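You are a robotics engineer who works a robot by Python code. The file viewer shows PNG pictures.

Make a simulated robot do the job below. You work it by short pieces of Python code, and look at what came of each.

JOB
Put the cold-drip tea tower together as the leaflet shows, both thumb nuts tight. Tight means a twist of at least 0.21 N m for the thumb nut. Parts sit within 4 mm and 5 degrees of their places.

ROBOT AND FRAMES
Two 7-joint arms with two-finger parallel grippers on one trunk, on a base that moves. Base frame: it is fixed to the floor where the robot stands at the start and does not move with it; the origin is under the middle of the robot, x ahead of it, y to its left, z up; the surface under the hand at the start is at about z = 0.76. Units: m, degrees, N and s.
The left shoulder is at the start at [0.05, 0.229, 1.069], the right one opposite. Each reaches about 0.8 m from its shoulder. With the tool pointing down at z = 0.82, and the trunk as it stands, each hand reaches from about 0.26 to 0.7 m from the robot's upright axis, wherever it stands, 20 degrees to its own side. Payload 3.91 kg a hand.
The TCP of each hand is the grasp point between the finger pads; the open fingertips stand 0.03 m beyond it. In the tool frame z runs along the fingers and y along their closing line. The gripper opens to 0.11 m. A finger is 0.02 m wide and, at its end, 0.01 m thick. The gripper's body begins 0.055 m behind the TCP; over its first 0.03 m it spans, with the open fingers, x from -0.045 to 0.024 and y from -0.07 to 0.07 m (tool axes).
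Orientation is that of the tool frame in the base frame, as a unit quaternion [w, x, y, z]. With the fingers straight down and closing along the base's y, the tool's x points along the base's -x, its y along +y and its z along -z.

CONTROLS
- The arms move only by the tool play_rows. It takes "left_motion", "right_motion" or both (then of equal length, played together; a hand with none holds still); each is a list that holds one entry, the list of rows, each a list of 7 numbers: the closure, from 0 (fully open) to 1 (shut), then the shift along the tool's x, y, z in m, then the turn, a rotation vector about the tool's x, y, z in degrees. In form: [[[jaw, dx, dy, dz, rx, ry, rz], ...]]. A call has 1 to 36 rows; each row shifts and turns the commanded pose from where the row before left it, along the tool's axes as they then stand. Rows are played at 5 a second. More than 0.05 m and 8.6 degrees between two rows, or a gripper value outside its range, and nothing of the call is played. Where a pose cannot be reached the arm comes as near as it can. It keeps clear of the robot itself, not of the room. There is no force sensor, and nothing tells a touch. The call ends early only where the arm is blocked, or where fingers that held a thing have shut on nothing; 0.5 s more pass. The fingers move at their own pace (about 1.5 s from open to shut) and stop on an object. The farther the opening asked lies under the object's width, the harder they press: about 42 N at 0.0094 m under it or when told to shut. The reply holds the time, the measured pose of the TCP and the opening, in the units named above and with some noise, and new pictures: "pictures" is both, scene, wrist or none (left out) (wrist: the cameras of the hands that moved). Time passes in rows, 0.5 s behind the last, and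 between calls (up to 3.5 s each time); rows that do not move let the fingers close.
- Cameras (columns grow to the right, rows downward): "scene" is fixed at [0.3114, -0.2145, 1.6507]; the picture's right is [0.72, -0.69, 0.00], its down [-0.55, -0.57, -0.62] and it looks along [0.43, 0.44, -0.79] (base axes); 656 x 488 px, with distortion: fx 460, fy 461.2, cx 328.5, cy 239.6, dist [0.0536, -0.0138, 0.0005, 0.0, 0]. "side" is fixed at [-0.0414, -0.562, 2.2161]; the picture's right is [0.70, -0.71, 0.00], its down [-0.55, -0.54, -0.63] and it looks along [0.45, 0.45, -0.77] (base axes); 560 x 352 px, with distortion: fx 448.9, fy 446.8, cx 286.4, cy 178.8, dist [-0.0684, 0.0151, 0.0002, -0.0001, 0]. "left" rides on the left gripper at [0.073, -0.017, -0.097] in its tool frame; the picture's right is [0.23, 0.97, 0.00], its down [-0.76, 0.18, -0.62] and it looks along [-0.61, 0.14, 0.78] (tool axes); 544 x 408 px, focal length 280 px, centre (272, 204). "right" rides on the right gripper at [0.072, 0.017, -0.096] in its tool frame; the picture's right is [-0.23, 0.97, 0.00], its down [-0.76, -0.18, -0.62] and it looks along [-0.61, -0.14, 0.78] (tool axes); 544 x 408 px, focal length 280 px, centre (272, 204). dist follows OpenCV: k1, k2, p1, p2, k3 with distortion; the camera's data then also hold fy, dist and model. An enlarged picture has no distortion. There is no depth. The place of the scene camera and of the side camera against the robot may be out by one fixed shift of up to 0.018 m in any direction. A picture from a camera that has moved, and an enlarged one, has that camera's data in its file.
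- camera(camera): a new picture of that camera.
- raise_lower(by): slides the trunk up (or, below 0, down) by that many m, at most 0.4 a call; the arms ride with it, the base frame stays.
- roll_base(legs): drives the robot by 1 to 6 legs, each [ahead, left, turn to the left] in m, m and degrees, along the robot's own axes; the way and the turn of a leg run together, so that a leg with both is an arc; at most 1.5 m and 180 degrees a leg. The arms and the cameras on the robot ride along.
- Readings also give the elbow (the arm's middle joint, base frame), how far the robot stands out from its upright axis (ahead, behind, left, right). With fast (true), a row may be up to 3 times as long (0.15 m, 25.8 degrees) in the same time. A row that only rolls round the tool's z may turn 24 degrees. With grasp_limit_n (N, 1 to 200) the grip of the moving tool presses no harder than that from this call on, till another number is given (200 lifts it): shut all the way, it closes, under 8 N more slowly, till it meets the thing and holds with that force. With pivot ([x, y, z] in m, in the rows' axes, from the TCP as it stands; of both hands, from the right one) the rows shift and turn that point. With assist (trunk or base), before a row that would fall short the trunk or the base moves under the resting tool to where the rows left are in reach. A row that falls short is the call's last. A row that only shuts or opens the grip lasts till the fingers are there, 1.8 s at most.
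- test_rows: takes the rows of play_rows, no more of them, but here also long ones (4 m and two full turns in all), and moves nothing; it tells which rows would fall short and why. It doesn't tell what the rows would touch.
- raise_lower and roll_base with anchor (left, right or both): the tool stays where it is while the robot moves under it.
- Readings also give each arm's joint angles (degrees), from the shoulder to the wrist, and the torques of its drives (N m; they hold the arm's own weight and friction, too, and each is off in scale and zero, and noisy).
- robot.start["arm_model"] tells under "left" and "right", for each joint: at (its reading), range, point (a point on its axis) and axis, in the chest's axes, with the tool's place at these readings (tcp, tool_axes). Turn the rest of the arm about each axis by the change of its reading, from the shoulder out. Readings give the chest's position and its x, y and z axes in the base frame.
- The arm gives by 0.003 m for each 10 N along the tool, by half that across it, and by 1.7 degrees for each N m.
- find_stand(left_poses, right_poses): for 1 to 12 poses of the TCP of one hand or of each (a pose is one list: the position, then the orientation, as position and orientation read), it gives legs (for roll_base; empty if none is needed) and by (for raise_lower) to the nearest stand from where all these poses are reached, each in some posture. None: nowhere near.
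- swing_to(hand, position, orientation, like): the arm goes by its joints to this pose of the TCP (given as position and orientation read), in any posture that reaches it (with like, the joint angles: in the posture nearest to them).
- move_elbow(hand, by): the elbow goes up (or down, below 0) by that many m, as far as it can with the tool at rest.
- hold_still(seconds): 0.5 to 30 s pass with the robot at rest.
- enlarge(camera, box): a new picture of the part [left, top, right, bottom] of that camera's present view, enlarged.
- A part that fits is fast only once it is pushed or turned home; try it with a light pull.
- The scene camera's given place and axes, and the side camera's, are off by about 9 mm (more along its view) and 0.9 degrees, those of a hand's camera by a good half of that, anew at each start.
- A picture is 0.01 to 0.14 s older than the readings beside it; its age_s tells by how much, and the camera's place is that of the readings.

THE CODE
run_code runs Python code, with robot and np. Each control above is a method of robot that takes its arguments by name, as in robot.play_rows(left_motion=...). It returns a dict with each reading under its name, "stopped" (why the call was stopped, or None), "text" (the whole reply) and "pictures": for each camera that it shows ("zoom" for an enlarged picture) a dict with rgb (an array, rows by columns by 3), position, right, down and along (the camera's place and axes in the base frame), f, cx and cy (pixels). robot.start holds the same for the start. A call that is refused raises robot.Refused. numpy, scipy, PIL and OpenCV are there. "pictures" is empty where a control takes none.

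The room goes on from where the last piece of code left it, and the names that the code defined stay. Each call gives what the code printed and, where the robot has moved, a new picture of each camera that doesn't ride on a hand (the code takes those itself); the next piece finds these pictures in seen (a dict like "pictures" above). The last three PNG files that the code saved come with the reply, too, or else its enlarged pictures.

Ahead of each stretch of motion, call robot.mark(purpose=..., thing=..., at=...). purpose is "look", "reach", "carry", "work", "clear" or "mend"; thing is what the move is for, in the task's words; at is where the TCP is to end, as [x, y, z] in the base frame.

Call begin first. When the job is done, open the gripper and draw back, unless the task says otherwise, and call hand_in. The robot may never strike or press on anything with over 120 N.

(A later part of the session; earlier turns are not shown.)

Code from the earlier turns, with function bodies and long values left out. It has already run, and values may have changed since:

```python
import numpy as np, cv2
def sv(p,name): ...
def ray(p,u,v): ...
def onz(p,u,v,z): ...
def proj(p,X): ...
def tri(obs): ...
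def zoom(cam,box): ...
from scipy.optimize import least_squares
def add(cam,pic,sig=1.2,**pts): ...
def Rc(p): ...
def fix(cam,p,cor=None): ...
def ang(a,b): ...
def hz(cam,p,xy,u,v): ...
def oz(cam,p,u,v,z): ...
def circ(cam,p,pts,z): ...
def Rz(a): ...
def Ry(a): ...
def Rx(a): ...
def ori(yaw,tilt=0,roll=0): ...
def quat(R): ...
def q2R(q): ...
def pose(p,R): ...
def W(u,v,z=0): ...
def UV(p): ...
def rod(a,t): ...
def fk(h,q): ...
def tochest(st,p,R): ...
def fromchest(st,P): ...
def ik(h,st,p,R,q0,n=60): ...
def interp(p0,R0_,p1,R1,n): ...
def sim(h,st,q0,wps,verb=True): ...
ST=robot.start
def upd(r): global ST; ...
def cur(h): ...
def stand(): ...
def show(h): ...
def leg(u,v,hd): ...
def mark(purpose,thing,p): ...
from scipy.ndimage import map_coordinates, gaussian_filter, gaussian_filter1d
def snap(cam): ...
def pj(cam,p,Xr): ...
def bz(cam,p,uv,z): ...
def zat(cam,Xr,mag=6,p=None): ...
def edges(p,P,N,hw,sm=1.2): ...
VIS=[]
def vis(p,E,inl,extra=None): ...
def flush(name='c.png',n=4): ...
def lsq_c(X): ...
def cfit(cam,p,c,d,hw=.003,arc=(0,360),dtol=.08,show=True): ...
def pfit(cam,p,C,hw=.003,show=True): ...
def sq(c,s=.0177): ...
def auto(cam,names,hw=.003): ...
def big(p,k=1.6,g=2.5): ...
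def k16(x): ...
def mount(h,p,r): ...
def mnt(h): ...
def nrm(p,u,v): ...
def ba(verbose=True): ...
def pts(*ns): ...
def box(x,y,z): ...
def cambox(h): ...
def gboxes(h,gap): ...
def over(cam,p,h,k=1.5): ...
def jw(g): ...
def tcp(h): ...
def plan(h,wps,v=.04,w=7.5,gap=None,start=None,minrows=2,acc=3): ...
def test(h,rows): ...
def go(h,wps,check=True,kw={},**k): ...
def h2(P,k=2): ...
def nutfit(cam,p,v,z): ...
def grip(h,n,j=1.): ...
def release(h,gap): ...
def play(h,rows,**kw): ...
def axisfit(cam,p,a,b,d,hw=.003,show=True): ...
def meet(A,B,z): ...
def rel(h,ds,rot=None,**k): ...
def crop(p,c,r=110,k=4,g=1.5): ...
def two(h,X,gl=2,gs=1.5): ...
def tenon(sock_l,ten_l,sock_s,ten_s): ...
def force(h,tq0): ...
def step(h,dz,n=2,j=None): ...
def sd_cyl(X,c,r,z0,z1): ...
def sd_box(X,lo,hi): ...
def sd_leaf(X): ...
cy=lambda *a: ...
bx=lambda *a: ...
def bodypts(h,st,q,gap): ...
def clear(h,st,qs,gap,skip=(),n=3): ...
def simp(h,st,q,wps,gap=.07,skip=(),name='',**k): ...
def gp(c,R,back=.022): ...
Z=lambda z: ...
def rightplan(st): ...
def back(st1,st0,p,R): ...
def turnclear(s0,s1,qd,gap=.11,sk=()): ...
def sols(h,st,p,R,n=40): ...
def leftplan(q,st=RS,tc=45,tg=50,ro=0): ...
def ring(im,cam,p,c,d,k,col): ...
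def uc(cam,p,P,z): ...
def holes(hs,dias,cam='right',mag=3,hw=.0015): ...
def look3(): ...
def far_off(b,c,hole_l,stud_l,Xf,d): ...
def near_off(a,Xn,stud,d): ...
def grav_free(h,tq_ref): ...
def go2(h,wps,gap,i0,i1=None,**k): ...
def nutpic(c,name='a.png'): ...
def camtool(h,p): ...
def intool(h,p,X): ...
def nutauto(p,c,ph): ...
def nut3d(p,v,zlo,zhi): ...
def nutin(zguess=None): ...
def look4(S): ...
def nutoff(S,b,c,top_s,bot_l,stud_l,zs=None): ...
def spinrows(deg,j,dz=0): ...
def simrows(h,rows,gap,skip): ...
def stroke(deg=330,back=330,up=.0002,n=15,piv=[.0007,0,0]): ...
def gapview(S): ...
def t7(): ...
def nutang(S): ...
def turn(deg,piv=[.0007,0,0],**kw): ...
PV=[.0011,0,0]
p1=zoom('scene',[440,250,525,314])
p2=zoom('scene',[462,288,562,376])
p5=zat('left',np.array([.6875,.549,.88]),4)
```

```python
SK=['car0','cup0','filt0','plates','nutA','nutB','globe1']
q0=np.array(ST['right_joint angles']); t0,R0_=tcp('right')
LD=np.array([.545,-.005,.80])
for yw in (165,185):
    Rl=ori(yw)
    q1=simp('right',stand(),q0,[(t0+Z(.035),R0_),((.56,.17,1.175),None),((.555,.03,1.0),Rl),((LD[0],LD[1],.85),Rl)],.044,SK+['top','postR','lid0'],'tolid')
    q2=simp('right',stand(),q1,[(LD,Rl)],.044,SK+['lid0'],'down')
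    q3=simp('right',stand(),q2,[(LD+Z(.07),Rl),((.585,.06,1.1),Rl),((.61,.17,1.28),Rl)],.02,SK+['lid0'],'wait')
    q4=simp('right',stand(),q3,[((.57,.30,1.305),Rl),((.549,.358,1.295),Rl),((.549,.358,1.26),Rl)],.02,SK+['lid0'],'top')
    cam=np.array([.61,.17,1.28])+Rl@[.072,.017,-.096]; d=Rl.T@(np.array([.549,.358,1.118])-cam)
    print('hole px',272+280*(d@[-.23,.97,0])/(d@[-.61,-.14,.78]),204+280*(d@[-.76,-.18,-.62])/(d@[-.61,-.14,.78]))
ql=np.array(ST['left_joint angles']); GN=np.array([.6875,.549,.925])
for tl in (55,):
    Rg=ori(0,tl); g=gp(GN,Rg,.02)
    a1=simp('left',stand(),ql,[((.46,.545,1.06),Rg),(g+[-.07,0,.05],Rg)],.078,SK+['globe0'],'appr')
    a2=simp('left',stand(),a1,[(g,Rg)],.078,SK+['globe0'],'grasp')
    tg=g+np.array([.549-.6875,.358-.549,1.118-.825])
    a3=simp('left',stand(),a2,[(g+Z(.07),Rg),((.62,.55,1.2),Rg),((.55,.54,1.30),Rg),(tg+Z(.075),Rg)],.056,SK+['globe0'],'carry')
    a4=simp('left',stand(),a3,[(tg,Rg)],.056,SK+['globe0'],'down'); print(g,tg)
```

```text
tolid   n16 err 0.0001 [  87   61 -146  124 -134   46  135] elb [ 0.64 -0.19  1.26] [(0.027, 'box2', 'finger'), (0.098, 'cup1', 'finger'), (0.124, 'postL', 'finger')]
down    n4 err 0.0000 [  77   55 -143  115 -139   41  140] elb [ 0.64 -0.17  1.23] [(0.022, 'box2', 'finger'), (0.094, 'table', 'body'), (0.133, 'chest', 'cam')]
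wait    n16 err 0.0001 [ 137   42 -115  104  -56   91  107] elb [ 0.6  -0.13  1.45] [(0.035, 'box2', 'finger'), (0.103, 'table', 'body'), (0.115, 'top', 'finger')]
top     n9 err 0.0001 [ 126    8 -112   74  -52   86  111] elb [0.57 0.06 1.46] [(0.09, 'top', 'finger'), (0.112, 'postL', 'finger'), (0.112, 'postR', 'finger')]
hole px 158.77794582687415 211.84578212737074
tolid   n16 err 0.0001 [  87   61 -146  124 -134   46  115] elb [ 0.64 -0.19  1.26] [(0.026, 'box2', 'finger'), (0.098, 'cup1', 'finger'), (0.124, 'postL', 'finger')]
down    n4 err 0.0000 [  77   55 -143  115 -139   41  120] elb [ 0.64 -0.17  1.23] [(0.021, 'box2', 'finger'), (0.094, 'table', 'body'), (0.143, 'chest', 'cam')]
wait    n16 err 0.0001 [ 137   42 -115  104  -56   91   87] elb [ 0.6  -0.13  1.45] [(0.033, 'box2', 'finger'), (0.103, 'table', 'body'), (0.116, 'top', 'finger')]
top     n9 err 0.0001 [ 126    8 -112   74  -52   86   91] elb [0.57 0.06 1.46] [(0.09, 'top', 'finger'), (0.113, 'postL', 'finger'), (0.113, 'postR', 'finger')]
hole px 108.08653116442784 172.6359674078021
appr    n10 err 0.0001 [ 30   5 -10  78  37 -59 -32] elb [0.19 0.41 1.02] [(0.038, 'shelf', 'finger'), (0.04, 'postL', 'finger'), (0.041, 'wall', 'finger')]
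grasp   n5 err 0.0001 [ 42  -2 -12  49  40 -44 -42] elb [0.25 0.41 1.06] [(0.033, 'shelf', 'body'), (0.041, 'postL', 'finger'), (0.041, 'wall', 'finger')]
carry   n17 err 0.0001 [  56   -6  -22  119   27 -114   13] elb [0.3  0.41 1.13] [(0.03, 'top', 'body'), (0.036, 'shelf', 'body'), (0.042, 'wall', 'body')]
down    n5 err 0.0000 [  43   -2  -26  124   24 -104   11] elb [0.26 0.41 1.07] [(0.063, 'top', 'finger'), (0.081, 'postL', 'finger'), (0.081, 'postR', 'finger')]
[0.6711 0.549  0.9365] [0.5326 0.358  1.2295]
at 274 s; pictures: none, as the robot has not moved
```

```python
pts=h2([(349,595),(380,624),(430,641),(495,647),(560,641),(620,621),(660,592)],2)
for z in (.928,.932,.936): print(z,uc('left',p5,pts,z))
band_top=h2([(277,225),(330,140),(420,85),(520,59),(600,54),(700,70),(790,112),(850,178),(820,340),(720,386),(620,405),(520,410),(420,395),(330,352)],2)
for z in (.855,.86,.865): print('band',z,uc('left',p5,band_top,z))
for z in (.905,.91,.915,.932):
    d=np.array([.6875,.549])-UV(p5['position'])[:2]; d/=np.linalg.norm(d); n=np.array([-d[1],d[0]])
    print(z,(pj('left',p5,np.r_[np.array([.6875,.549])+.0285*n,z])*2).round(),(pj('left',p5,np.r_[np.array([.6875,.549])-.0285*n,z])*2).round())
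for tl,yw in ((55,0),(55,-15),(55,10),(62,0),(62,-15),(62,10)):
    Rg=ori(0,tl); g=gp(GN,Rg,.02); Rt=ori(yw,tl); HN=np.array([.549,.358,.925+1.118-.825]); tg=gp(HN,Rt,.02); print('---',tl,yw)
    a2=simp('left',stand(),ql,[((.46,.545,1.06),Rg),(g+[-.07,0,.04],Rg),(g,Rg)],.078,SK+['globe0'],'appr')
    a3=simp('left',stand(),a2,[(g+Z(.07),Rg),((.645,.552,1.17),Rg),((.61,.51,1.28),Rg),(tg+[.03,.04,.058],Rt),(tg+Z(.055),Rt)],.056,SK+['globe0'],'carry')
    a4=simp('left',stand(),a3,[(tg,Rt)],.056,SK+['globe0'],'down')
```

```text
0.928 (array([0.6976, 0.5506, 0.928 ]), 0.0575)
0.932 (array([0.6898, 0.5493, 0.932 ]), 0.0565)
0.936 (array([0.6821, 0.5479, 0.936 ]), 0.0554)
band 0.855 (array([0.7173, 0.5552, 0.855 ]), 0.1082)
band 0.86 (array([0.7097, 0.5539, 0.86  ]), 0.1063)
band 0.865 (array([0.7021, 0.5526, 0.865 ]), 0.1045)
0.905 [694. 421.] [362. 420.]
0.91 [689. 449.] [357. 446.]
0.915 [684. 477.] [353. 473.]
0.932 [668. 571.] [337. 564.]
--- 55 0
appr    n13 err 0.0001 [ 42  -2 -12  49  40 -44 -42] elb [0.25 0.41 1.06] [(0.032, 'shelf', 'body'), (0.04, 'postL', 'finger'), (0.041, 'wall', 'finger')]
carry   n16 err 0.0001 [  52   -7  -22  121   25 -112   11] elb [0.3  0.4  1.11] [(0.031, 'top', 'body'), (0.036, 'shelf', 'body'), (0.04, 'wall', 'body')]
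down    n4 err 0.0000 [  42   -3  -25  124   22 -105    9] elb [0.26 0.4  1.06] [(0.063, 'top', 'finger'), (0.081, 'postL', 'finger'), (0.081, 'postR', 'finger')]
--- 55 -15
appr    n13 err 0.0001 [ 42  -2 -12  49  40 -44 -42] elb [0.25 0.41 1.06] [(0.032, 'shelf', 'body'), (0.04, 'postL', 'finger'), (0.041, 'wall', 'finger')]
carry   n16 err 0.0001 [  52   -5  -16  117   40 -110    0] elb [0.29 0.41 1.11] [(0.031, 'top', 'body'), (0.036, 'shelf', 'body'), (0.04, 'wall', 'body')]
down    n4 err 0.0000 [  42   -3  -18  120   38 -104   -4] elb [0.26 0.4  1.07] [(0.063, 'top', 'finger'), (0.081, 'postR', 'finger'), (0.082, 'postL', 'finger')]
--- 55 10
appr    n13 err 0.0001 [ 42  -2 -12  49  40 -44 -42] elb [0.25 0.41 1.06] [(0.032, 'shelf', 'body'), (0.04, 'postL', 'finger'), (0.041, 'wall', 'finger')]
carry   n16 err 0.0001 [  53   -8  -27  121   14 -115   17] elb [0.3  0.39 1.11] [(0.031, 'top', 'body'), (0.036, 'shelf', 'body'), (0.04, 'wall', 'body')]
down    n4 err 0.0000 [  43   -4  -31  124   12 -108   17] elb [0.26 0.39 1.07] [(0.063, 'top', 'finger'), (0.081, 'postL', 'finger'), (0.081, 'postR', 'finger')]
--- 62 0
appr    n13 err 0.0001 [ 39  -2  -8  49  48 -39 -53] elb [0.24 0.4  1.05] [(0.03, 'shelf', 'body'), (0.04, 'postL', 'finger'), (0.041, 'wall', 'finger')]
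carry   n16 err 0.0001 [  46   -7  -21  125   21 -106    7] elb [0.28 0.39 1.08] [(0.031, 'top', 'body'), (0.032, 'shelf', 'body'), (0.04, 'wall', 'body')]
down    n4 err 0.0000 [ 36  -4 -24 127  19 -98   5] elb [0.24 0.38 1.04] [(0.064, 'top', 'finger'), (0.081, 'postL', 'finger'), (0.081, 'postR', 'finger')]
--- 62 -15
appr    n13 err 0.0001 [ 39  -2  -8  49  48 -39 -53] elb [0.24 0.4  1.05] [(0.03, 'shelf', 'body'), (0.04, 'postL', 'finger'), (0.041, 'wall', 'finger')]
carry   n16 err 0.0001 [  47   -6  -14  120   39 -104   -3] elb [0.28 0.4  1.09] [(0.031, 'top', 'body'), (0.032, 'shelf', 'body'), (0.04, 'wall', 'body')]
down    n4 err 0.0000 [ 37  -3 -16 123  37 -97  -8] elb [0.24 0.39 1.05] [(0.064, 'top', 'finger'), (0.081, 'postR', 'finger'), (0.083, 'postL', 'finger')]
--- 62 10
appr    n13 err 0.0001 [ 39  -2  -8  49  48 -39 -53] elb [0.24 0.4  1.05] [(0.03, 'shelf', 'body'), (0.04, 'postL', 'finger'), (0.041, 'wall', 'finger')]
carry   n16 err 0.0001 [  47   -9  -27  126    9 -108   14] elb [0.29 0.38 1.09] [(0.031, 'top', 'body'), (0.032, 'shelf', 'body'), (0.04, 'wall', 'body')]
down    n4 err 0.0000 [  37   -5  -31  128    7 -100   14] elb [0.25 0.37 1.04] [(0.064, 'top', 'finger'), (0.081, 'postL', 'finger'), (0.082, 'postR', 'finger')]
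at 274 s; pictures: none, as the robot has not moved
```

```python
Rl=ori(165)
t0,R0_=tcp('right')
wL=[(t0+Z(.035),R0_),((.56,.17,1.175),None),((.555,.03,1.0),Rl),((LD[0],LD[1],.845),Rl)]
print(test('right',plan('right',wL))[:300])
mark('clear','second thumb nut',t0+Z(.035))
release('right',.044)
mark('reach','lid',LD)
t0,R0_=tcp('right'); wL[0]=(t0+Z(.035),R0_)
go('right',wL)
p=zat('right',np.array([.545,-.005,.775]),3); sv(big(p,2,1.6),'a.png')
```

```text
every row is in reach
gap 0.0443 t 274.4
t 278.0 stop None right p [ 0.5439 -0.0044  0.8436] z [-0.0038  0.0042 -1.    ] yaw 164.59 gap 0.0443 
  q [68.5, 67.7, -124.1, 123.3, -133.6, 53.4, 126.4] tq [4.65, 2.52, 4.7, 4.36, -0.12, -0.13, -0.02] elbow [ 0.616 -0.229  1.222] stand [ 0.169  0.071 37.7    1.283]
at 278 s; pictures: scene, side, a.png
```

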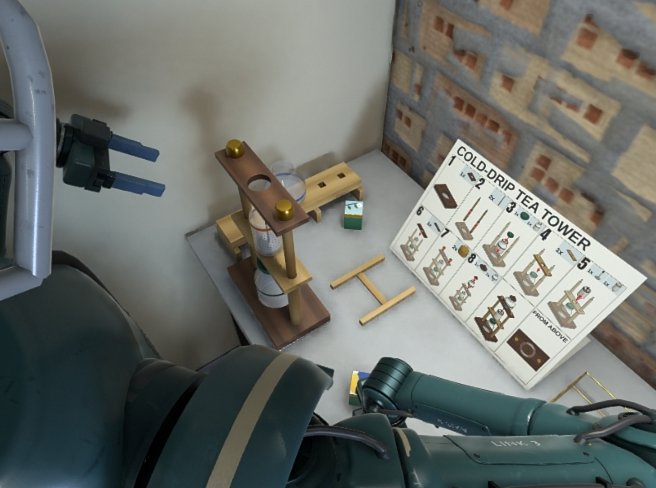

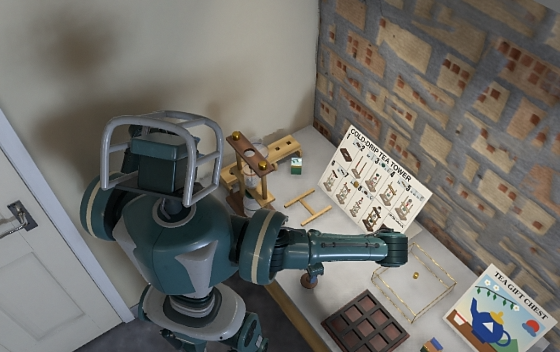

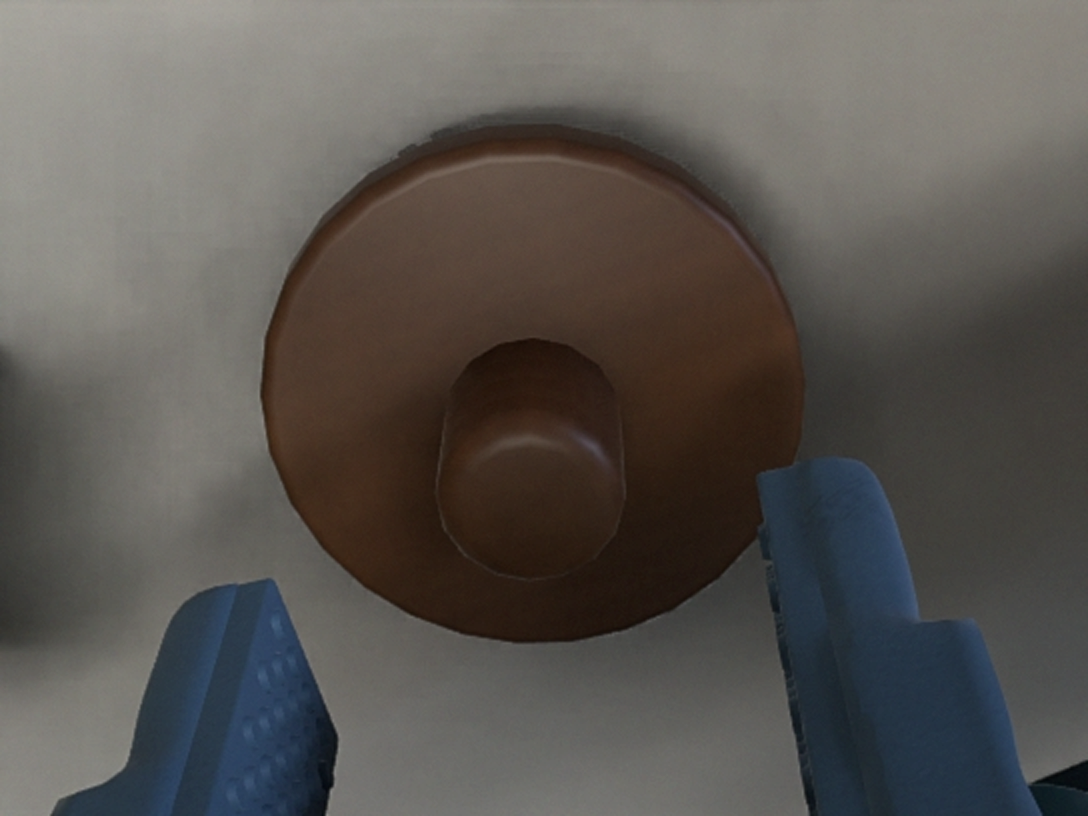

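```python
bs=zat('scene',np.array([.545,-.005,.77]),6)
rimR=h2([(262,390),(270,450),(292,508),(330,557),(380,598),(445,629),(515,642),(570,640),(625,629),(675,608),(720,577),(755,538),(802,430),(804,380)],2)
rimS=np.array([(877,245),(883,205),(905,167),(940,142),(978,135),(1020,145),(1056,172),(1078,208),(1084,245)],float)-[656,0]
kb=h2([(450,392),(470,362),(500,343),(535,338),(570,346),(600,366),(617,395)],2)
kt=h2([(437,490),(445,530),(470,560),(500,575),(530,579),(565,574),(595,558),(618,530),(626,490)],2)
pl=h2([(460,131),(520,124),(560,125),(620,137),(680,165)],2)
for z in (.768,.772,.776,.78): print('rim',z,uc('right',p,rimR,z),uc('scene',bs,rimS,z))
for z in (.774,.778,.782): print('kb',z,uc('right',p,kb,z))
for z in (.79,.795,.80): print('kt',z,uc('right',p,kt,z),bz('scene',bs,(329,218),z))
print(bz('right',p,pl,.7605))
```

```text
rim 0.768 (array([ 0.542 , -0.0017,  0.768 ]), 0.0629) (array([ 0.5459, -0.0038,  0.768 ]), 0.0617)
rim 0.772 (array([ 0.5437, -0.0028,  0.772 ]), 0.0615) (array([ 0.545 , -0.0045,  0.772 ]), 0.0615)
rim 0.776 (array([ 0.5454, -0.0038,  0.776 ]), 0.0601) (array([ 0.544 , -0.0052,  0.776 ]), 0.0612)
rim 0.78 (array([ 0.547 , -0.0048,  0.78  ]), 0.0586) (array([ 0.5431, -0.0059,  0.78  ]), 0.0609)
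kb 0.774 (array([ 0.544 , -0.0031,  0.774 ]), 0.0198)
kb 0.778 (array([ 0.5457, -0.0041,  0.778 ]), 0.0193)
kb 0.782 (array([ 0.5473, -0.0051,  0.782 ]), 0.0189)
kt 0.79 (array([ 0.5432, -0.0026,  0.79  ]), 0.02) [ 0.5456 -0.003   0.79  ]
kt 0.795 (array([ 0.5455, -0.0041,  0.795 ]), 0.0194) [ 0.5444 -0.0039  0.795 ]
kt 0.8 (array([ 0.5478, -0.0055,  0.8   ]), 0.0187) [ 0.5432 -0.0049  0.8   ]
[[ 0.572  -0.0095  0.7605]
 [ 0.5695 -0.0156  0.7605]
 [ 0.5673 -0.0193  0.7605]
 [ 0.5631 -0.0245  0.7605]
 [ 0.5572 -0.0288  0.7605]]
at 278 s; pictures: 1305_zoom.png
```

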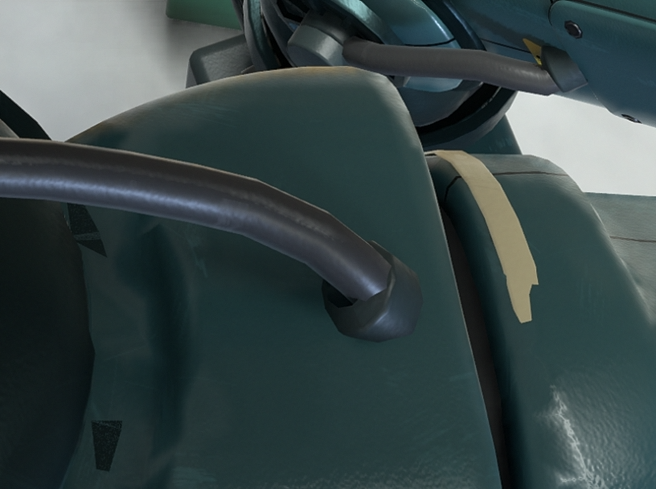

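```python
LD=np.array([.5447,-.0035,.8080])
mark('reach','lid',LD)
go('right',[(LD,Rl)],v=.02,gap=.036)
p=zat('right',np.array([.545,-.004,.78]),2.5); sv(big(p,2,1.8),'a.png')
print(tcp('right')[0])
if abs(tcp('right')[0][2]-.8088)<.0018 and np.linalg.norm(tcp('right')[0][:2]-LD[:2])<.0025:
    grip('right',18); p=zat('right',np.array([.545,-.004,.78]),2.5); sv(big(p,2,1.8),'a.png')
```

```text
t 279.5 stop None right p [ 0.5458 -0.0039  0.8089] z [-0.002   0.0001 -1.    ] yaw 165.04 gap 0.0359 
  q [63.6, 63.4, -123.6, 116.9, -136.2, 49.5, 127.7] tq [4.5, 2.35, 4.77, 3.76, -0.17, -0.22, 0.02] elbow [ 0.619 -0.215  1.204] stand [ 0.169  0.071 37.7    1.283]
[ 0.545  -0.0034  0.8088]
gap 0.0189 t 280.7
at 281 s; pictures: scene, side, a.png
```

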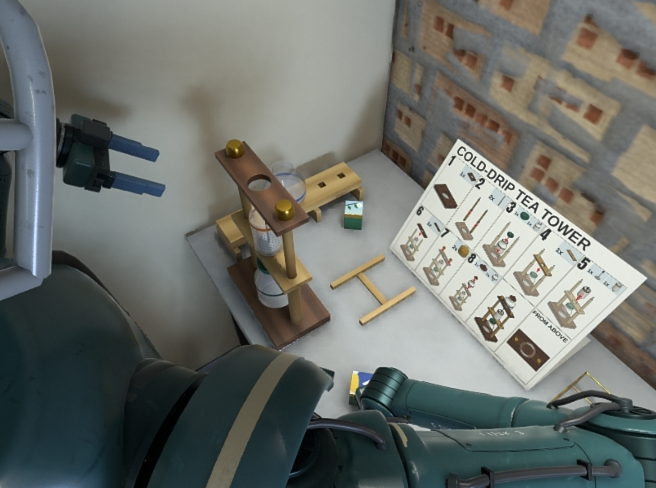

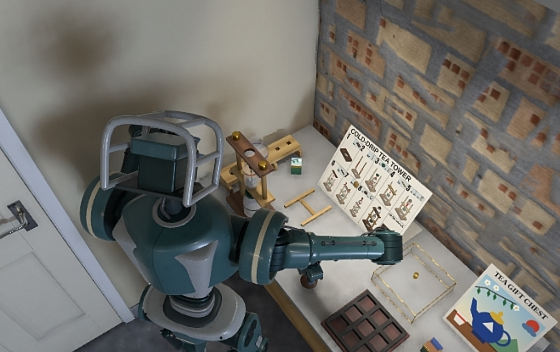

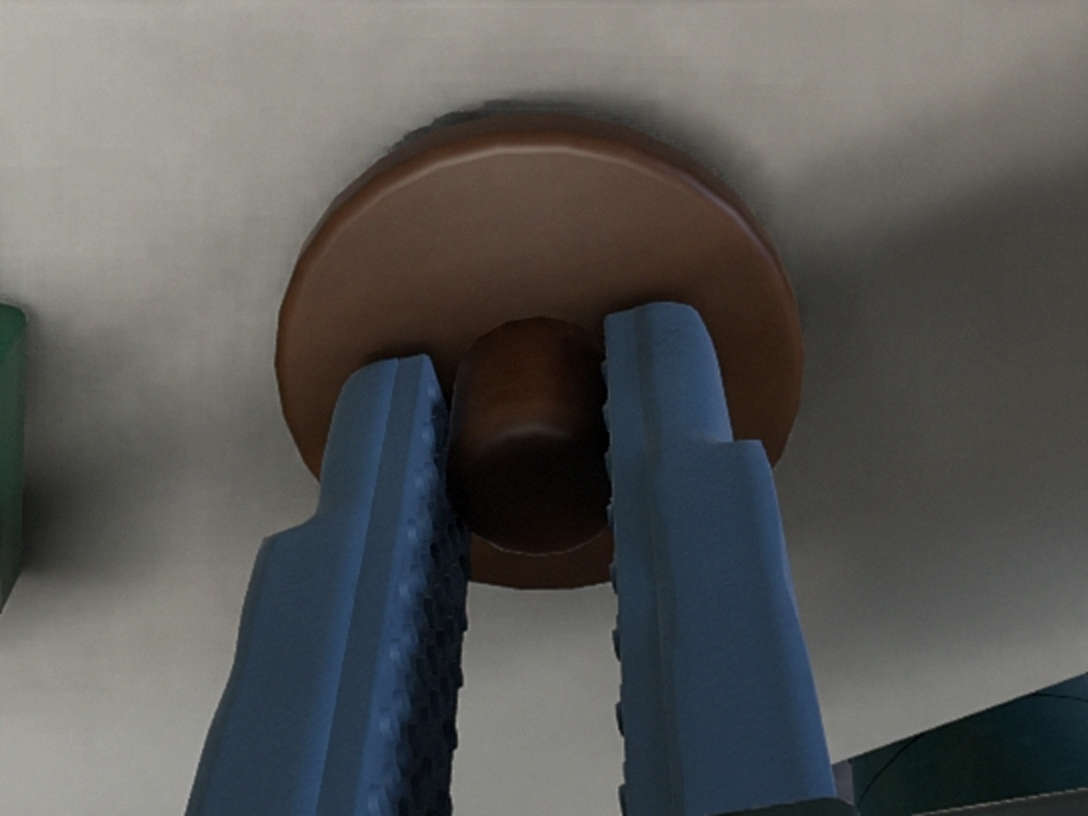

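```python
WT=np.array([.625,.185,1.25]); pl0=p
t0,_=tcp('right'); wW=[(t0+Z(.085),Rl),((.585,.06,1.08),Rl),(WT,Rl)]
simp('right',stand(),np.array(ST['right_joint angles']),wW,.02,SK+['lid0'],'wait')
mark('carry','lid',WT)
go('right',wW)
sv(big(snap('right'),2,1.4),'a.png')
HC=np.array([.549,.358,1.118])
ps=zat('scene',HC,6); pr=zat('right',HC,5)
VIS.clear()
for z in (1.116,1.118,1.12):
    print(z,cfit('scene',ps,np.r_[HC[:2],z],.039,.002,show=False),cfit('right',pr,np.r_[HC[:2],z],.039,.002,show=False))
sv(big(ps,2,1.2),'b.png'); sv(big(pr,2,1.6),'c.png')
```

```text
wait    n16 err 0.0000 [114  44 -92 102 -70 101 112] elb [ 0.64 -0.11  1.38] [(0.035, 'box2', 'finger'), (0.093, 'top', 'finger'), (0.112, 'table', 'body')]
t 284.4 stop None right p [0.6245 0.184  1.2496] z [-0.0081 -0.0017 -1.    ] yaw 165.04 gap 0.0185 
  q [113.1, 44.6, -91.1, 102.2, -70.1, 101.1, 112.1] tq [8.7, -1.53, 8.36, -2.13, -0.14, -0.24, 0.05] elbow [ 0.644 -0.107  1.374] stand [ 0.168  0.07  37.7    1.283]
1.116 (array([0.5498, 0.359 , 1.116 ]), np.float64(0.03957864826368729), 66) (array([0.547 , 0.3596, 1.116 ]), np.float64(0.039685719572446716), 60)
1.118 (array([0.549 , 0.3571, 1.118 ]), np.float64(0.03942890267147936), 66) (array([0.5483, 0.3578, 1.118 ]), np.float64(0.03936316555848751), 61)
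1.12 (array([0.5482, 0.3551, 1.12  ]), np.float64(0.0392702921034533), 65) (array([0.5496, 0.3559, 1.12  ]), np.float64(0.03901792707500836), 60)
at 284 s; pictures: scene, side, a.png, b.png, c.png
```

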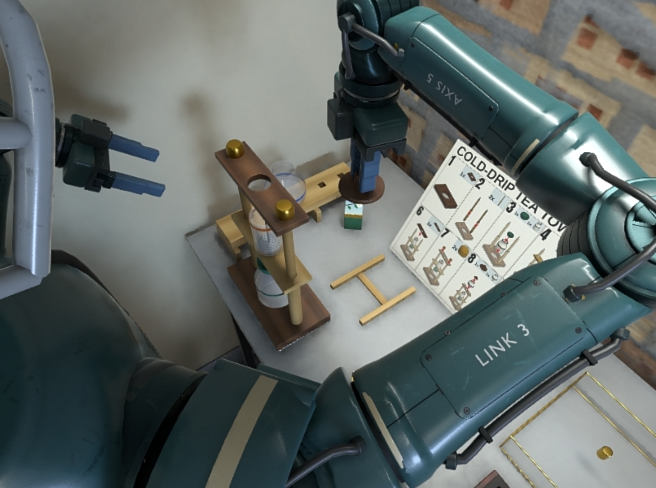

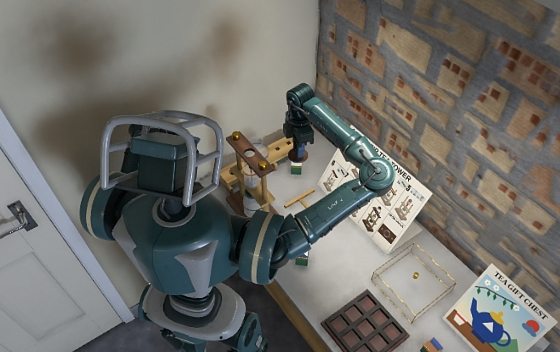

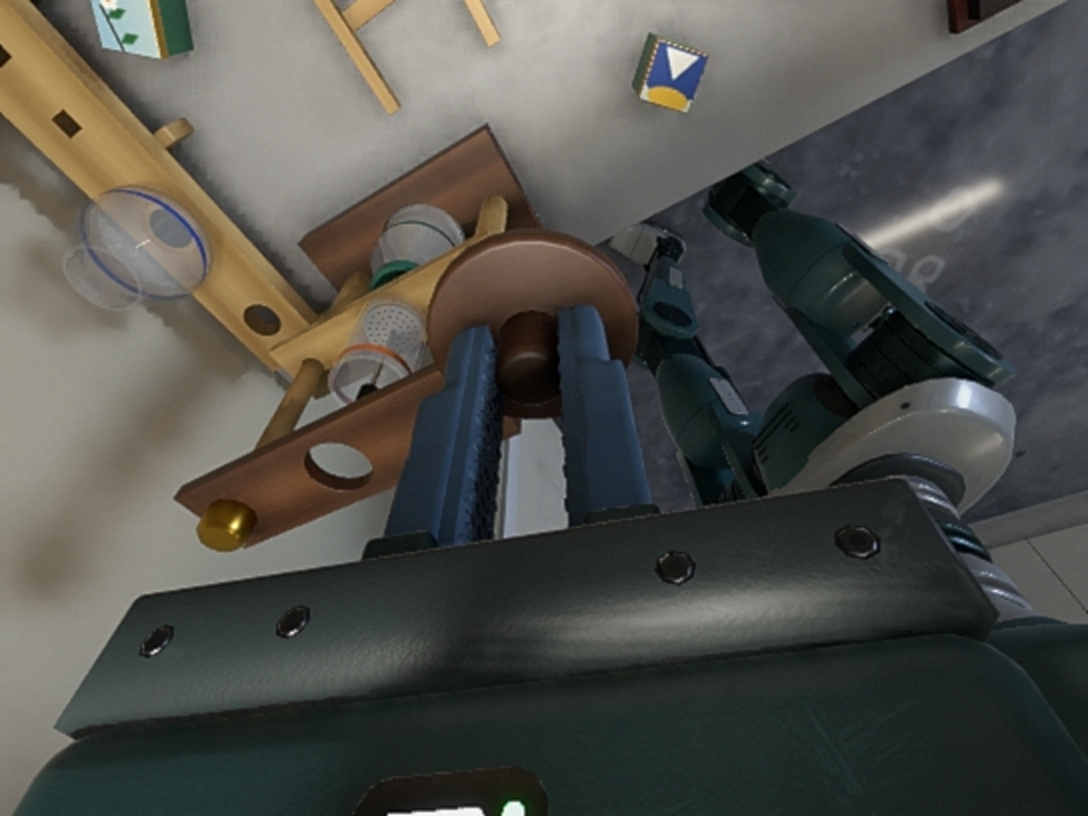

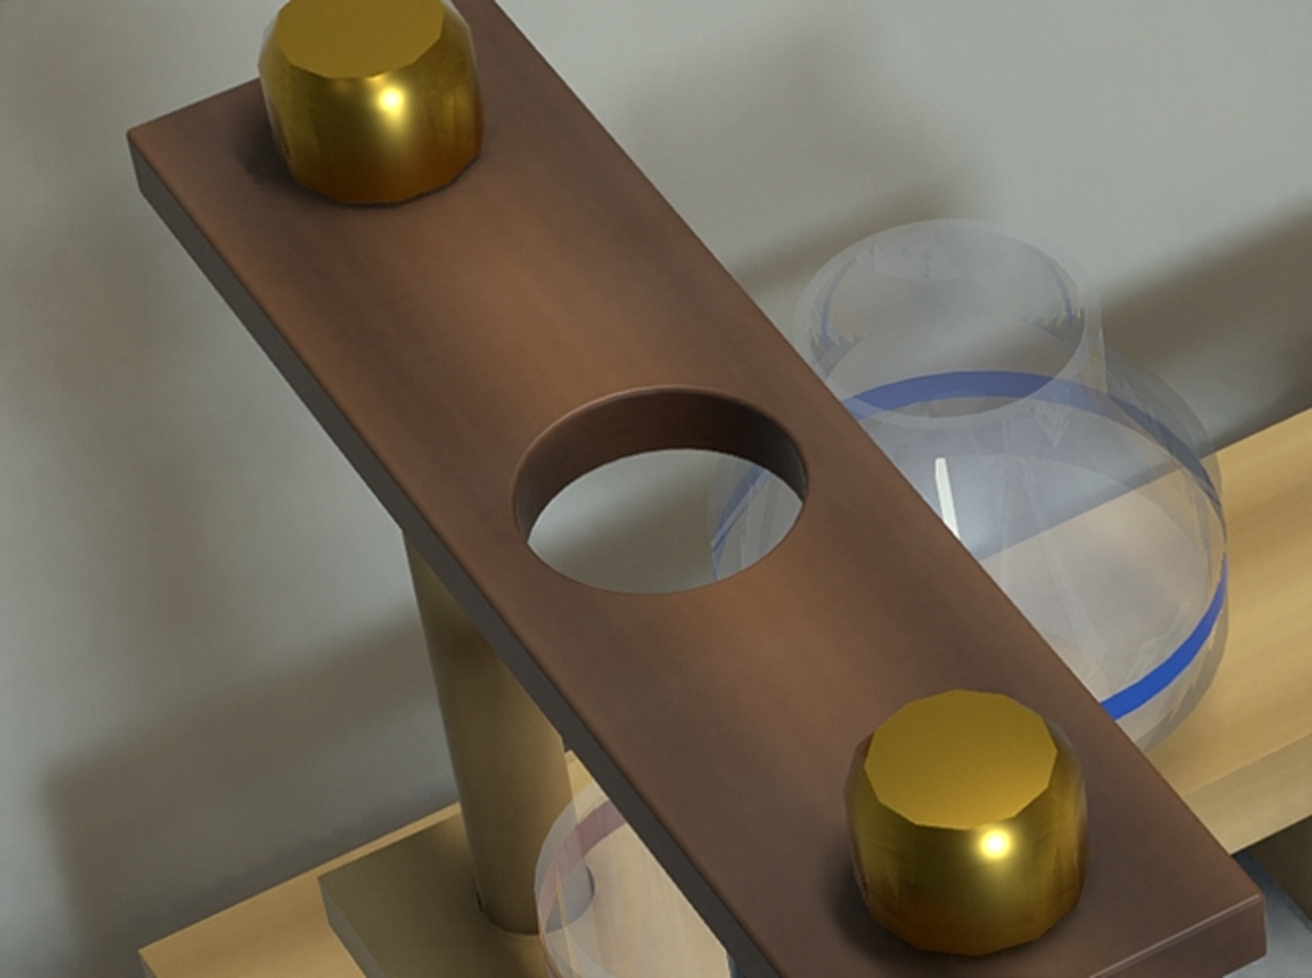

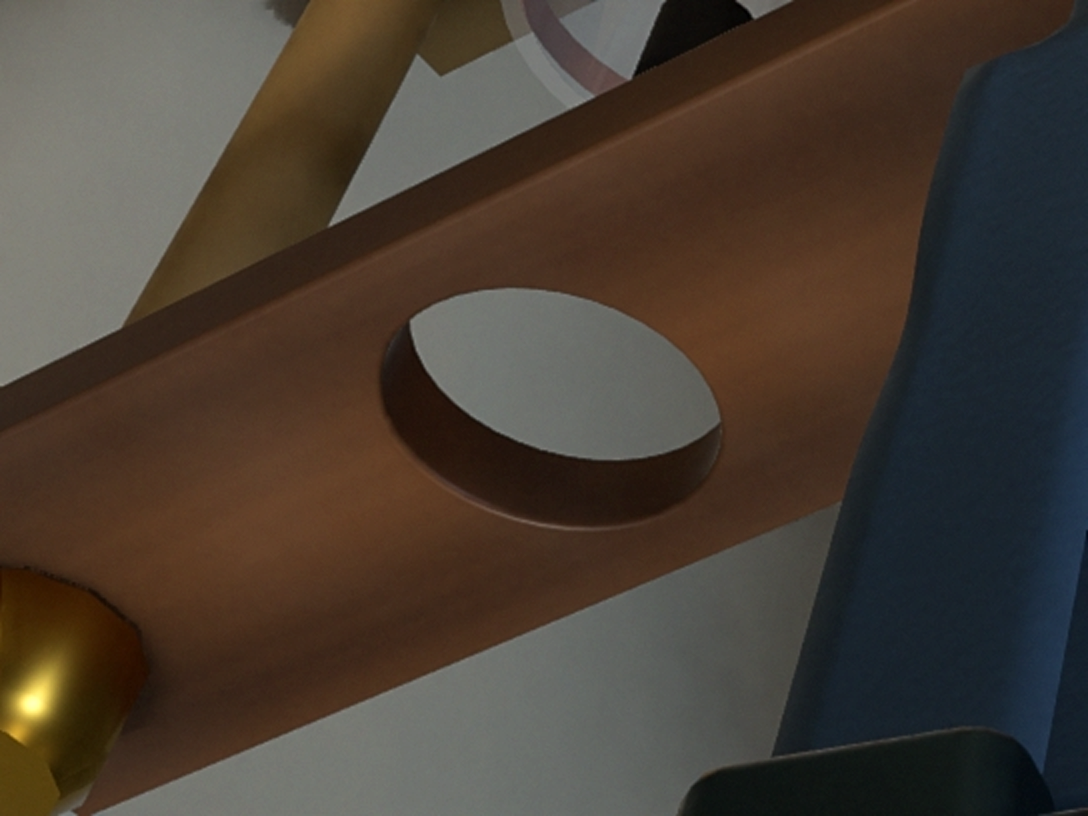

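```python
HC=np.array([.5488,.357,1.1184])
G0=np.array([.6875,.549,.875])
gr=zat('right',G0,6); gs=zat('scene',G0,6); gl=zat('left',G0,3)
sv(big(gr,2,1.6),'a.png'); sv(big(gl,2,1.4),'b.png')
pl=zat('left',WT-Z(.04),5); sv(big(pl,2,1.5),'c.png')
for z in (.87,.875,.88): print('band',z,uc('left',p5,band_top,z))
```

```text
band 0.87 (array([0.6945, 0.5513, 0.87  ]), 0.1026)
band 0.875 (array([0.6868, 0.55  , 0.875 ]), 0.1008)
band 0.88 (array([0.6792, 0.5486, 0.88  ]), 0.0989)
at 284 s; pictures: a.png, b.png, c.png
```

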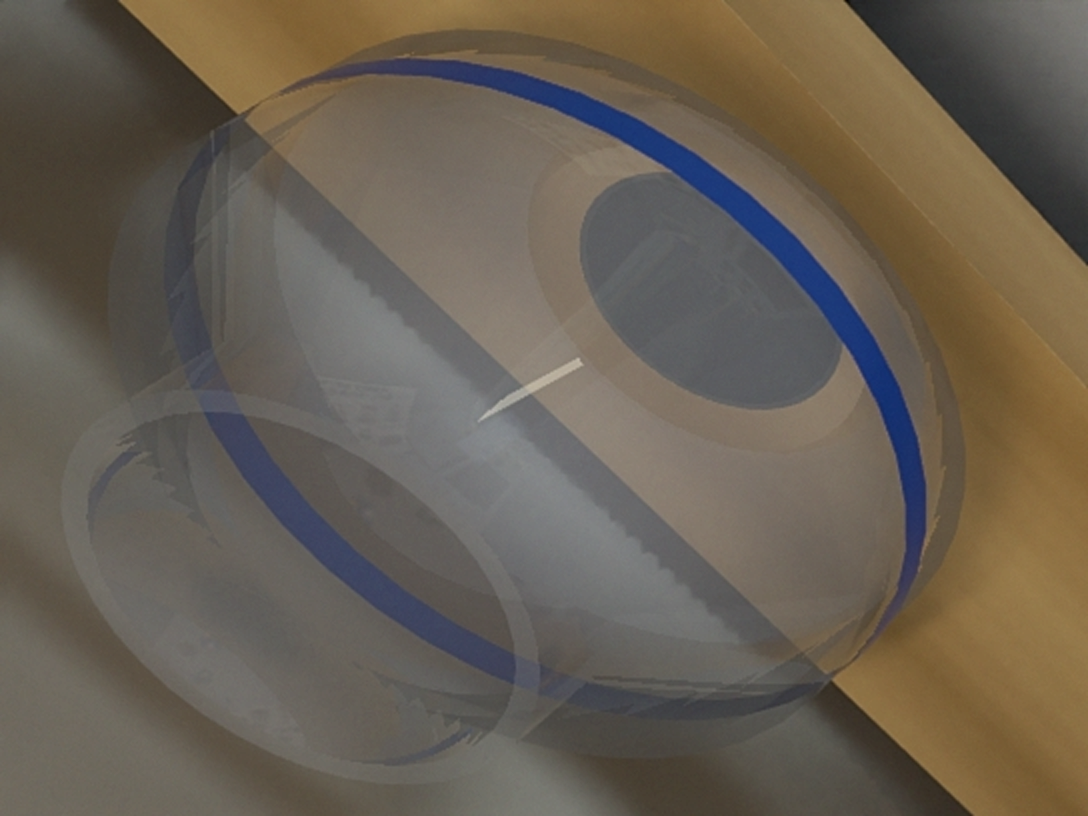

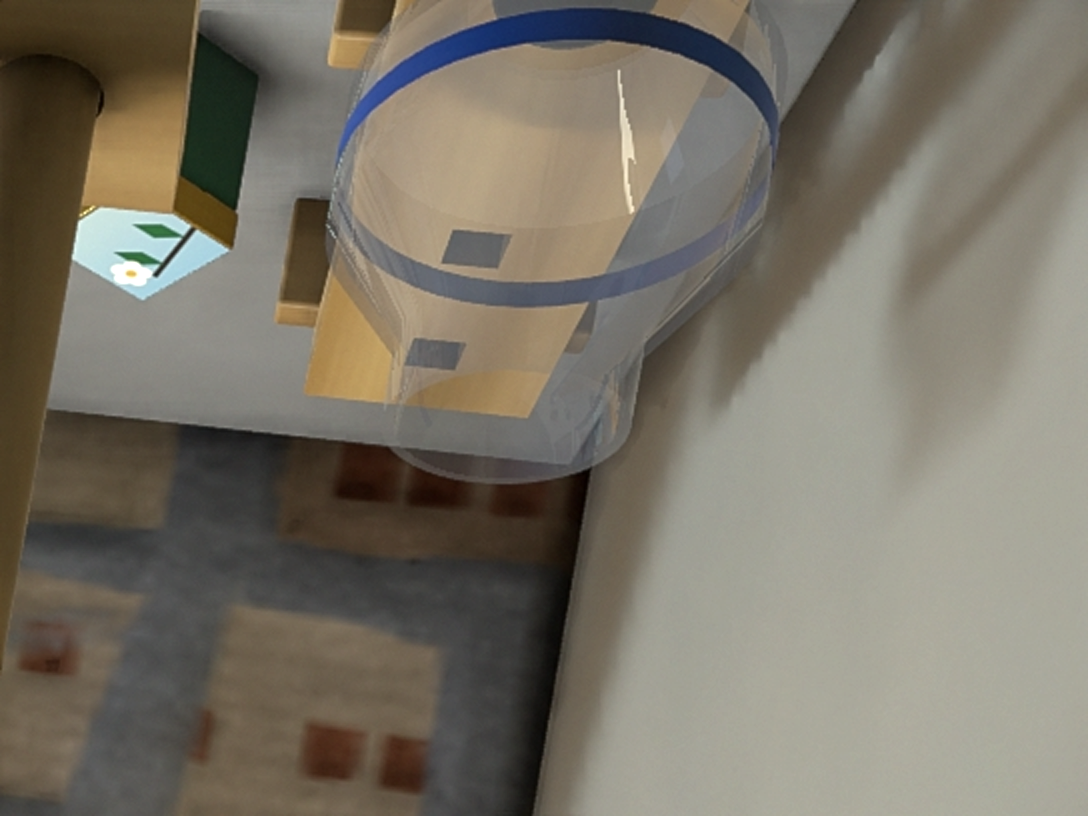

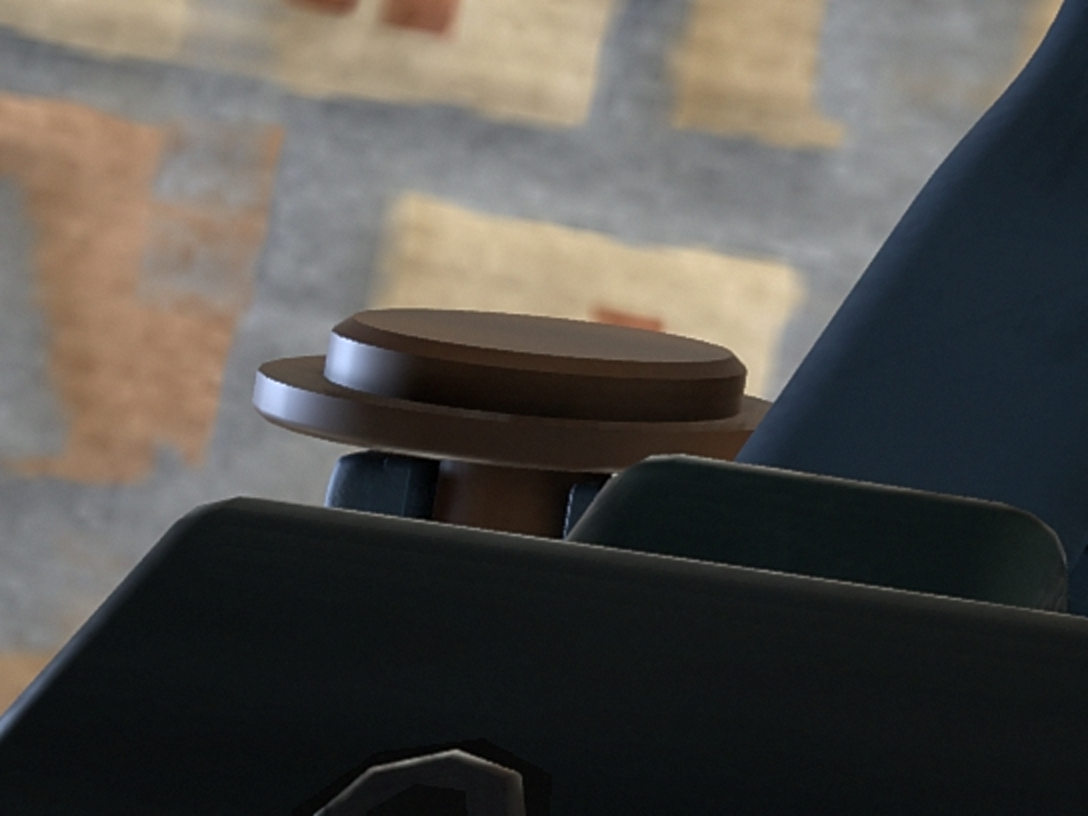

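```python
def bandpts(cam,p,c,ax=np.array([0,0,1.]),r=.0505,hw=.010,bw=.0068):
    if '_b' not in p:
        f=gaussian_filter(p['rgb'].astype(np.float32),(1,1,0)); p['_b']=(f[...,2]-.5*(f[...,0]+f[...,1]))/(f.mean(-1)+20)
    e1=np.cross([0,1.,0],ax); e1/=np.linalg.norm(e1); e2=np.cross(ax,e1); cp=UV(p['position']); a0=np.arctan2((cp-c)@e2,(cp-c)@e1); out=[]
    t=np.arange(-hw-bw,hw+bw,.0001); nb=int(bw/.0001); ne=12
    k=np.r_[-np.ones(ne),np.ones(ne),np.zeros(nb-2*ne),np.ones(ne),-np.ones(ne)]/ne; H,Wd=p['_b'].shape
    for a in a0+np.radians(np.r_[np.arange(-66,67,3),180+np.arange(-66,67,3)]):
        X=c+r*(np.cos(a)*e1+np.sin(a)*e2); P=pj(cam,p,X+t[:,None]*ax)
        if P[:,0].min()<1 or P[:,1].min()<1 or P[:,0].max()>Wd-2 or P[:,1].max()>H-2: continue
        s=np.correlate(map_coordinates(p['_b'],[P[:,1],P[:,0]],order=1),k,'valid'); i=s.argmax()
        if 0<i<len(s)-1 and s[i]>.05: j=i+len(k)//2; out.append((P[j]+P[j-1])/2)
    return np.array(out)
def circres(cam,p,E,c,ax,r,sh=np.zeros(3)):
    e1=np.cross([0,1.,0],ax); e1/=np.linalg.norm(e1); e2=np.cross(ax,e1); a=np.radians(np.arange(0,361,1.)); c=c+sh
    P=pj(cam,p,c+r*(np.cos(a)[:,None]*e1+np.sin(a)[:,None]*e2)); T=np.diff(P,axis=0); M=(P[1:]+P[:-1])/2; N=np.c_[T[:,1],-T[:,0]]/np.linalg.norm(T,axis=1)[:,None]
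    i=np.linalg.norm(E[:,None]-M[None],axis=2).argmin(1); return ((E-M[i])*N[i]).sum(1)
def axv(a,b): v=np.array([np.tan(np.radians(a)),np.tan(np.radians(b)),1]); return v/np.linalg.norm(v)
def bandfit(P,c,r=None,SH={},show=False,hw0=.010):
    x=np.r_[c,0,0,r or .0505]
    for hw in(hw0,.003,.002):
        E={k:bandpts(k,p,x[:3]+SH.get(k,0),axv(*x[3:5]),x[5],hw) for k,p in P.items()}
        f=lambda y:np.concatenate([circres(k,P[k],E[k],y[:3],axv(*y[3:5]),y[5],SH.get(k,np.zeros(3))) for k in P if len(E[k])]+[[(y[5]-r)*1e5 if r else 0]])
        s=least_squares(f,x,loss='cauchy',f_scale=3 if hw>.005 else .6,x_scale=[1e-3]*3+[1,1,1e-3]); x=s.x
    if show:
        for k in P:
            if len(E[k]): vis(P[k],E[k],abs(circres(k,P[k],E[k],x[:3],axv(*x[3:5]),x[5],SH.get(k,np.zeros(3))))<1)
    print('band',x[:3].round(4),'tilt',x[3:5].round(2),'r',x[5].round(5),{k:len(E[k]) for k in E},'med res',np.median(abs(s.fun)).round(2)); return x
VIS.clear()
x=bandfit({'right':gr,'left':gl},np.array([.6875,.549,.871]),show=True,hw0=.005)
x1=bandfit({'right':gr},x[:3],r=x[5],hw0=.004); x2=bandfit({'left':gl},x[:3],r=x[5],hw0=.004)
seat=h2([(580,245),(595,200),(640,174),(590,295),(630,350),(690,393),(760,409),(815,393),(840,355)],2)
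for z in (.823,.825,.827): print('seat',uc('right',gr,seat,z))
no=h2([(62,500),(80,440),(130,402),(200,391),(290,407),(380,452),(460,520),(520,600),(540,670),(470,770),(400,783),(310,765),(220,718),(140,650),(85,572)],2)
ni=h2([(87,510),(200,414),(280,424),(360,460),(440,525),(495,595),(515,665),(390,763),(310,745),(230,702),(155,640),(108,575)],2)
for z in (.931,.933,.935): print('neck',uc('right',gr,no,z),uc('right',gr,ni,z))
flush()
```

```text
band [0.6868 0.5492 0.8715] tilt [ 0.15 -0.1 ] r 0.05004 {'right': 90, 'left': 73} med res 0.31
band [0.6868 0.549  0.8717] tilt [ 0.04 -0.07] r 0.05004 {'right': 90} med res 0.12
band [0.6878 0.5485 0.8704] tilt [-0.06  0.07] r 0.05004 {'left': 72} med res 0.09
seat (array([0.6866, 0.5519, 0.823 ]), 0.0389)
seat (array([0.6867, 0.5504, 0.825 ]), 0.0388)
seat (array([0.6867, 0.5488, 0.827 ]), 0.0386)
neck (array([0.6867, 0.5516, 0.931 ]), 0.0572) (array([0.6868, 0.5515, 0.931 ]), 0.0509)
neck (array([0.6868, 0.5497, 0.933 ]), 0.057) (array([0.6868, 0.5496, 0.933 ]), 0.0506)
neck (array([0.6868, 0.5477, 0.935 ]), 0.0567) (array([0.6869, 0.5476, 0.935 ]), 0.0504)
at 284 s; pictures: c.png
```

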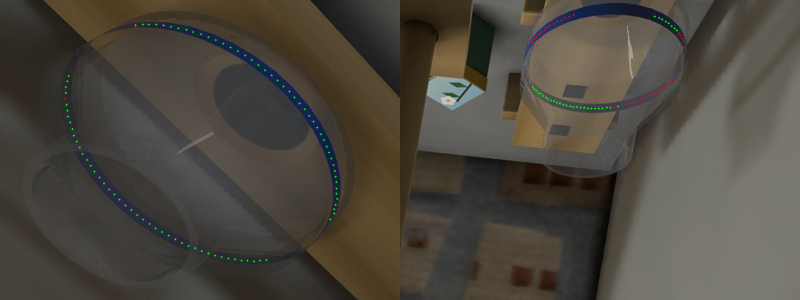

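```python
BR=.05004
Rg=ori(0,60); GN=np.array([.6878,.5485,.9265]); g=gp(GN,Rg,.02)
wG=[((.46,.535,1.07),Rg),((.55,.548,1.0),Rg),(g+[-.05,0,.022],Rg)]
a1=simp('left',stand(),np.array(ST['left_joint angles']),wG,.076,SK+['globe0'],'appr')
mark('reach','globe',g)
go('left',wG,gap=.076)
p0=snap('left'); sv(big(p0,2,1.4),'a.png')
gl=zat('left',np.array([.6875,.549,.90]),1.6); gr=zat('right',G0+[-.02,0,.02],4)
sv(big(gr,2,1.6),'b.png')
t,R=tcp('left'); print(t-(g+[-.05,0,.022]))
```

```text
appr    n11 err 0.0001 [ 30   2  -9  70  42 -49 -41] elb [0.2  0.4  1.02] [(0.03, 'shelf', 'finger'), (0.04, 'postL', 'finger'), (0.043, 'wall', 'finger')]
t 287.1 stop None left p [0.6196 0.5487 0.9577] z [ 0.8636 -0.0015 -0.5042] yaw -0.07 gap 0.0746 
  q [30.3, 3.1, -10.0, 69.7, 42.2, -48.6, -40.3] tq [12.79, -0.54, -0.07, 6.7, 0.24, 0.69, 0.13] elbow [0.197 0.4   1.022] stand [ 0.168  0.07  37.7    1.282]
[-0.0007 -0.0006 -0.0014]
at 287 s; pictures: scene, side, a.png, b.png
```

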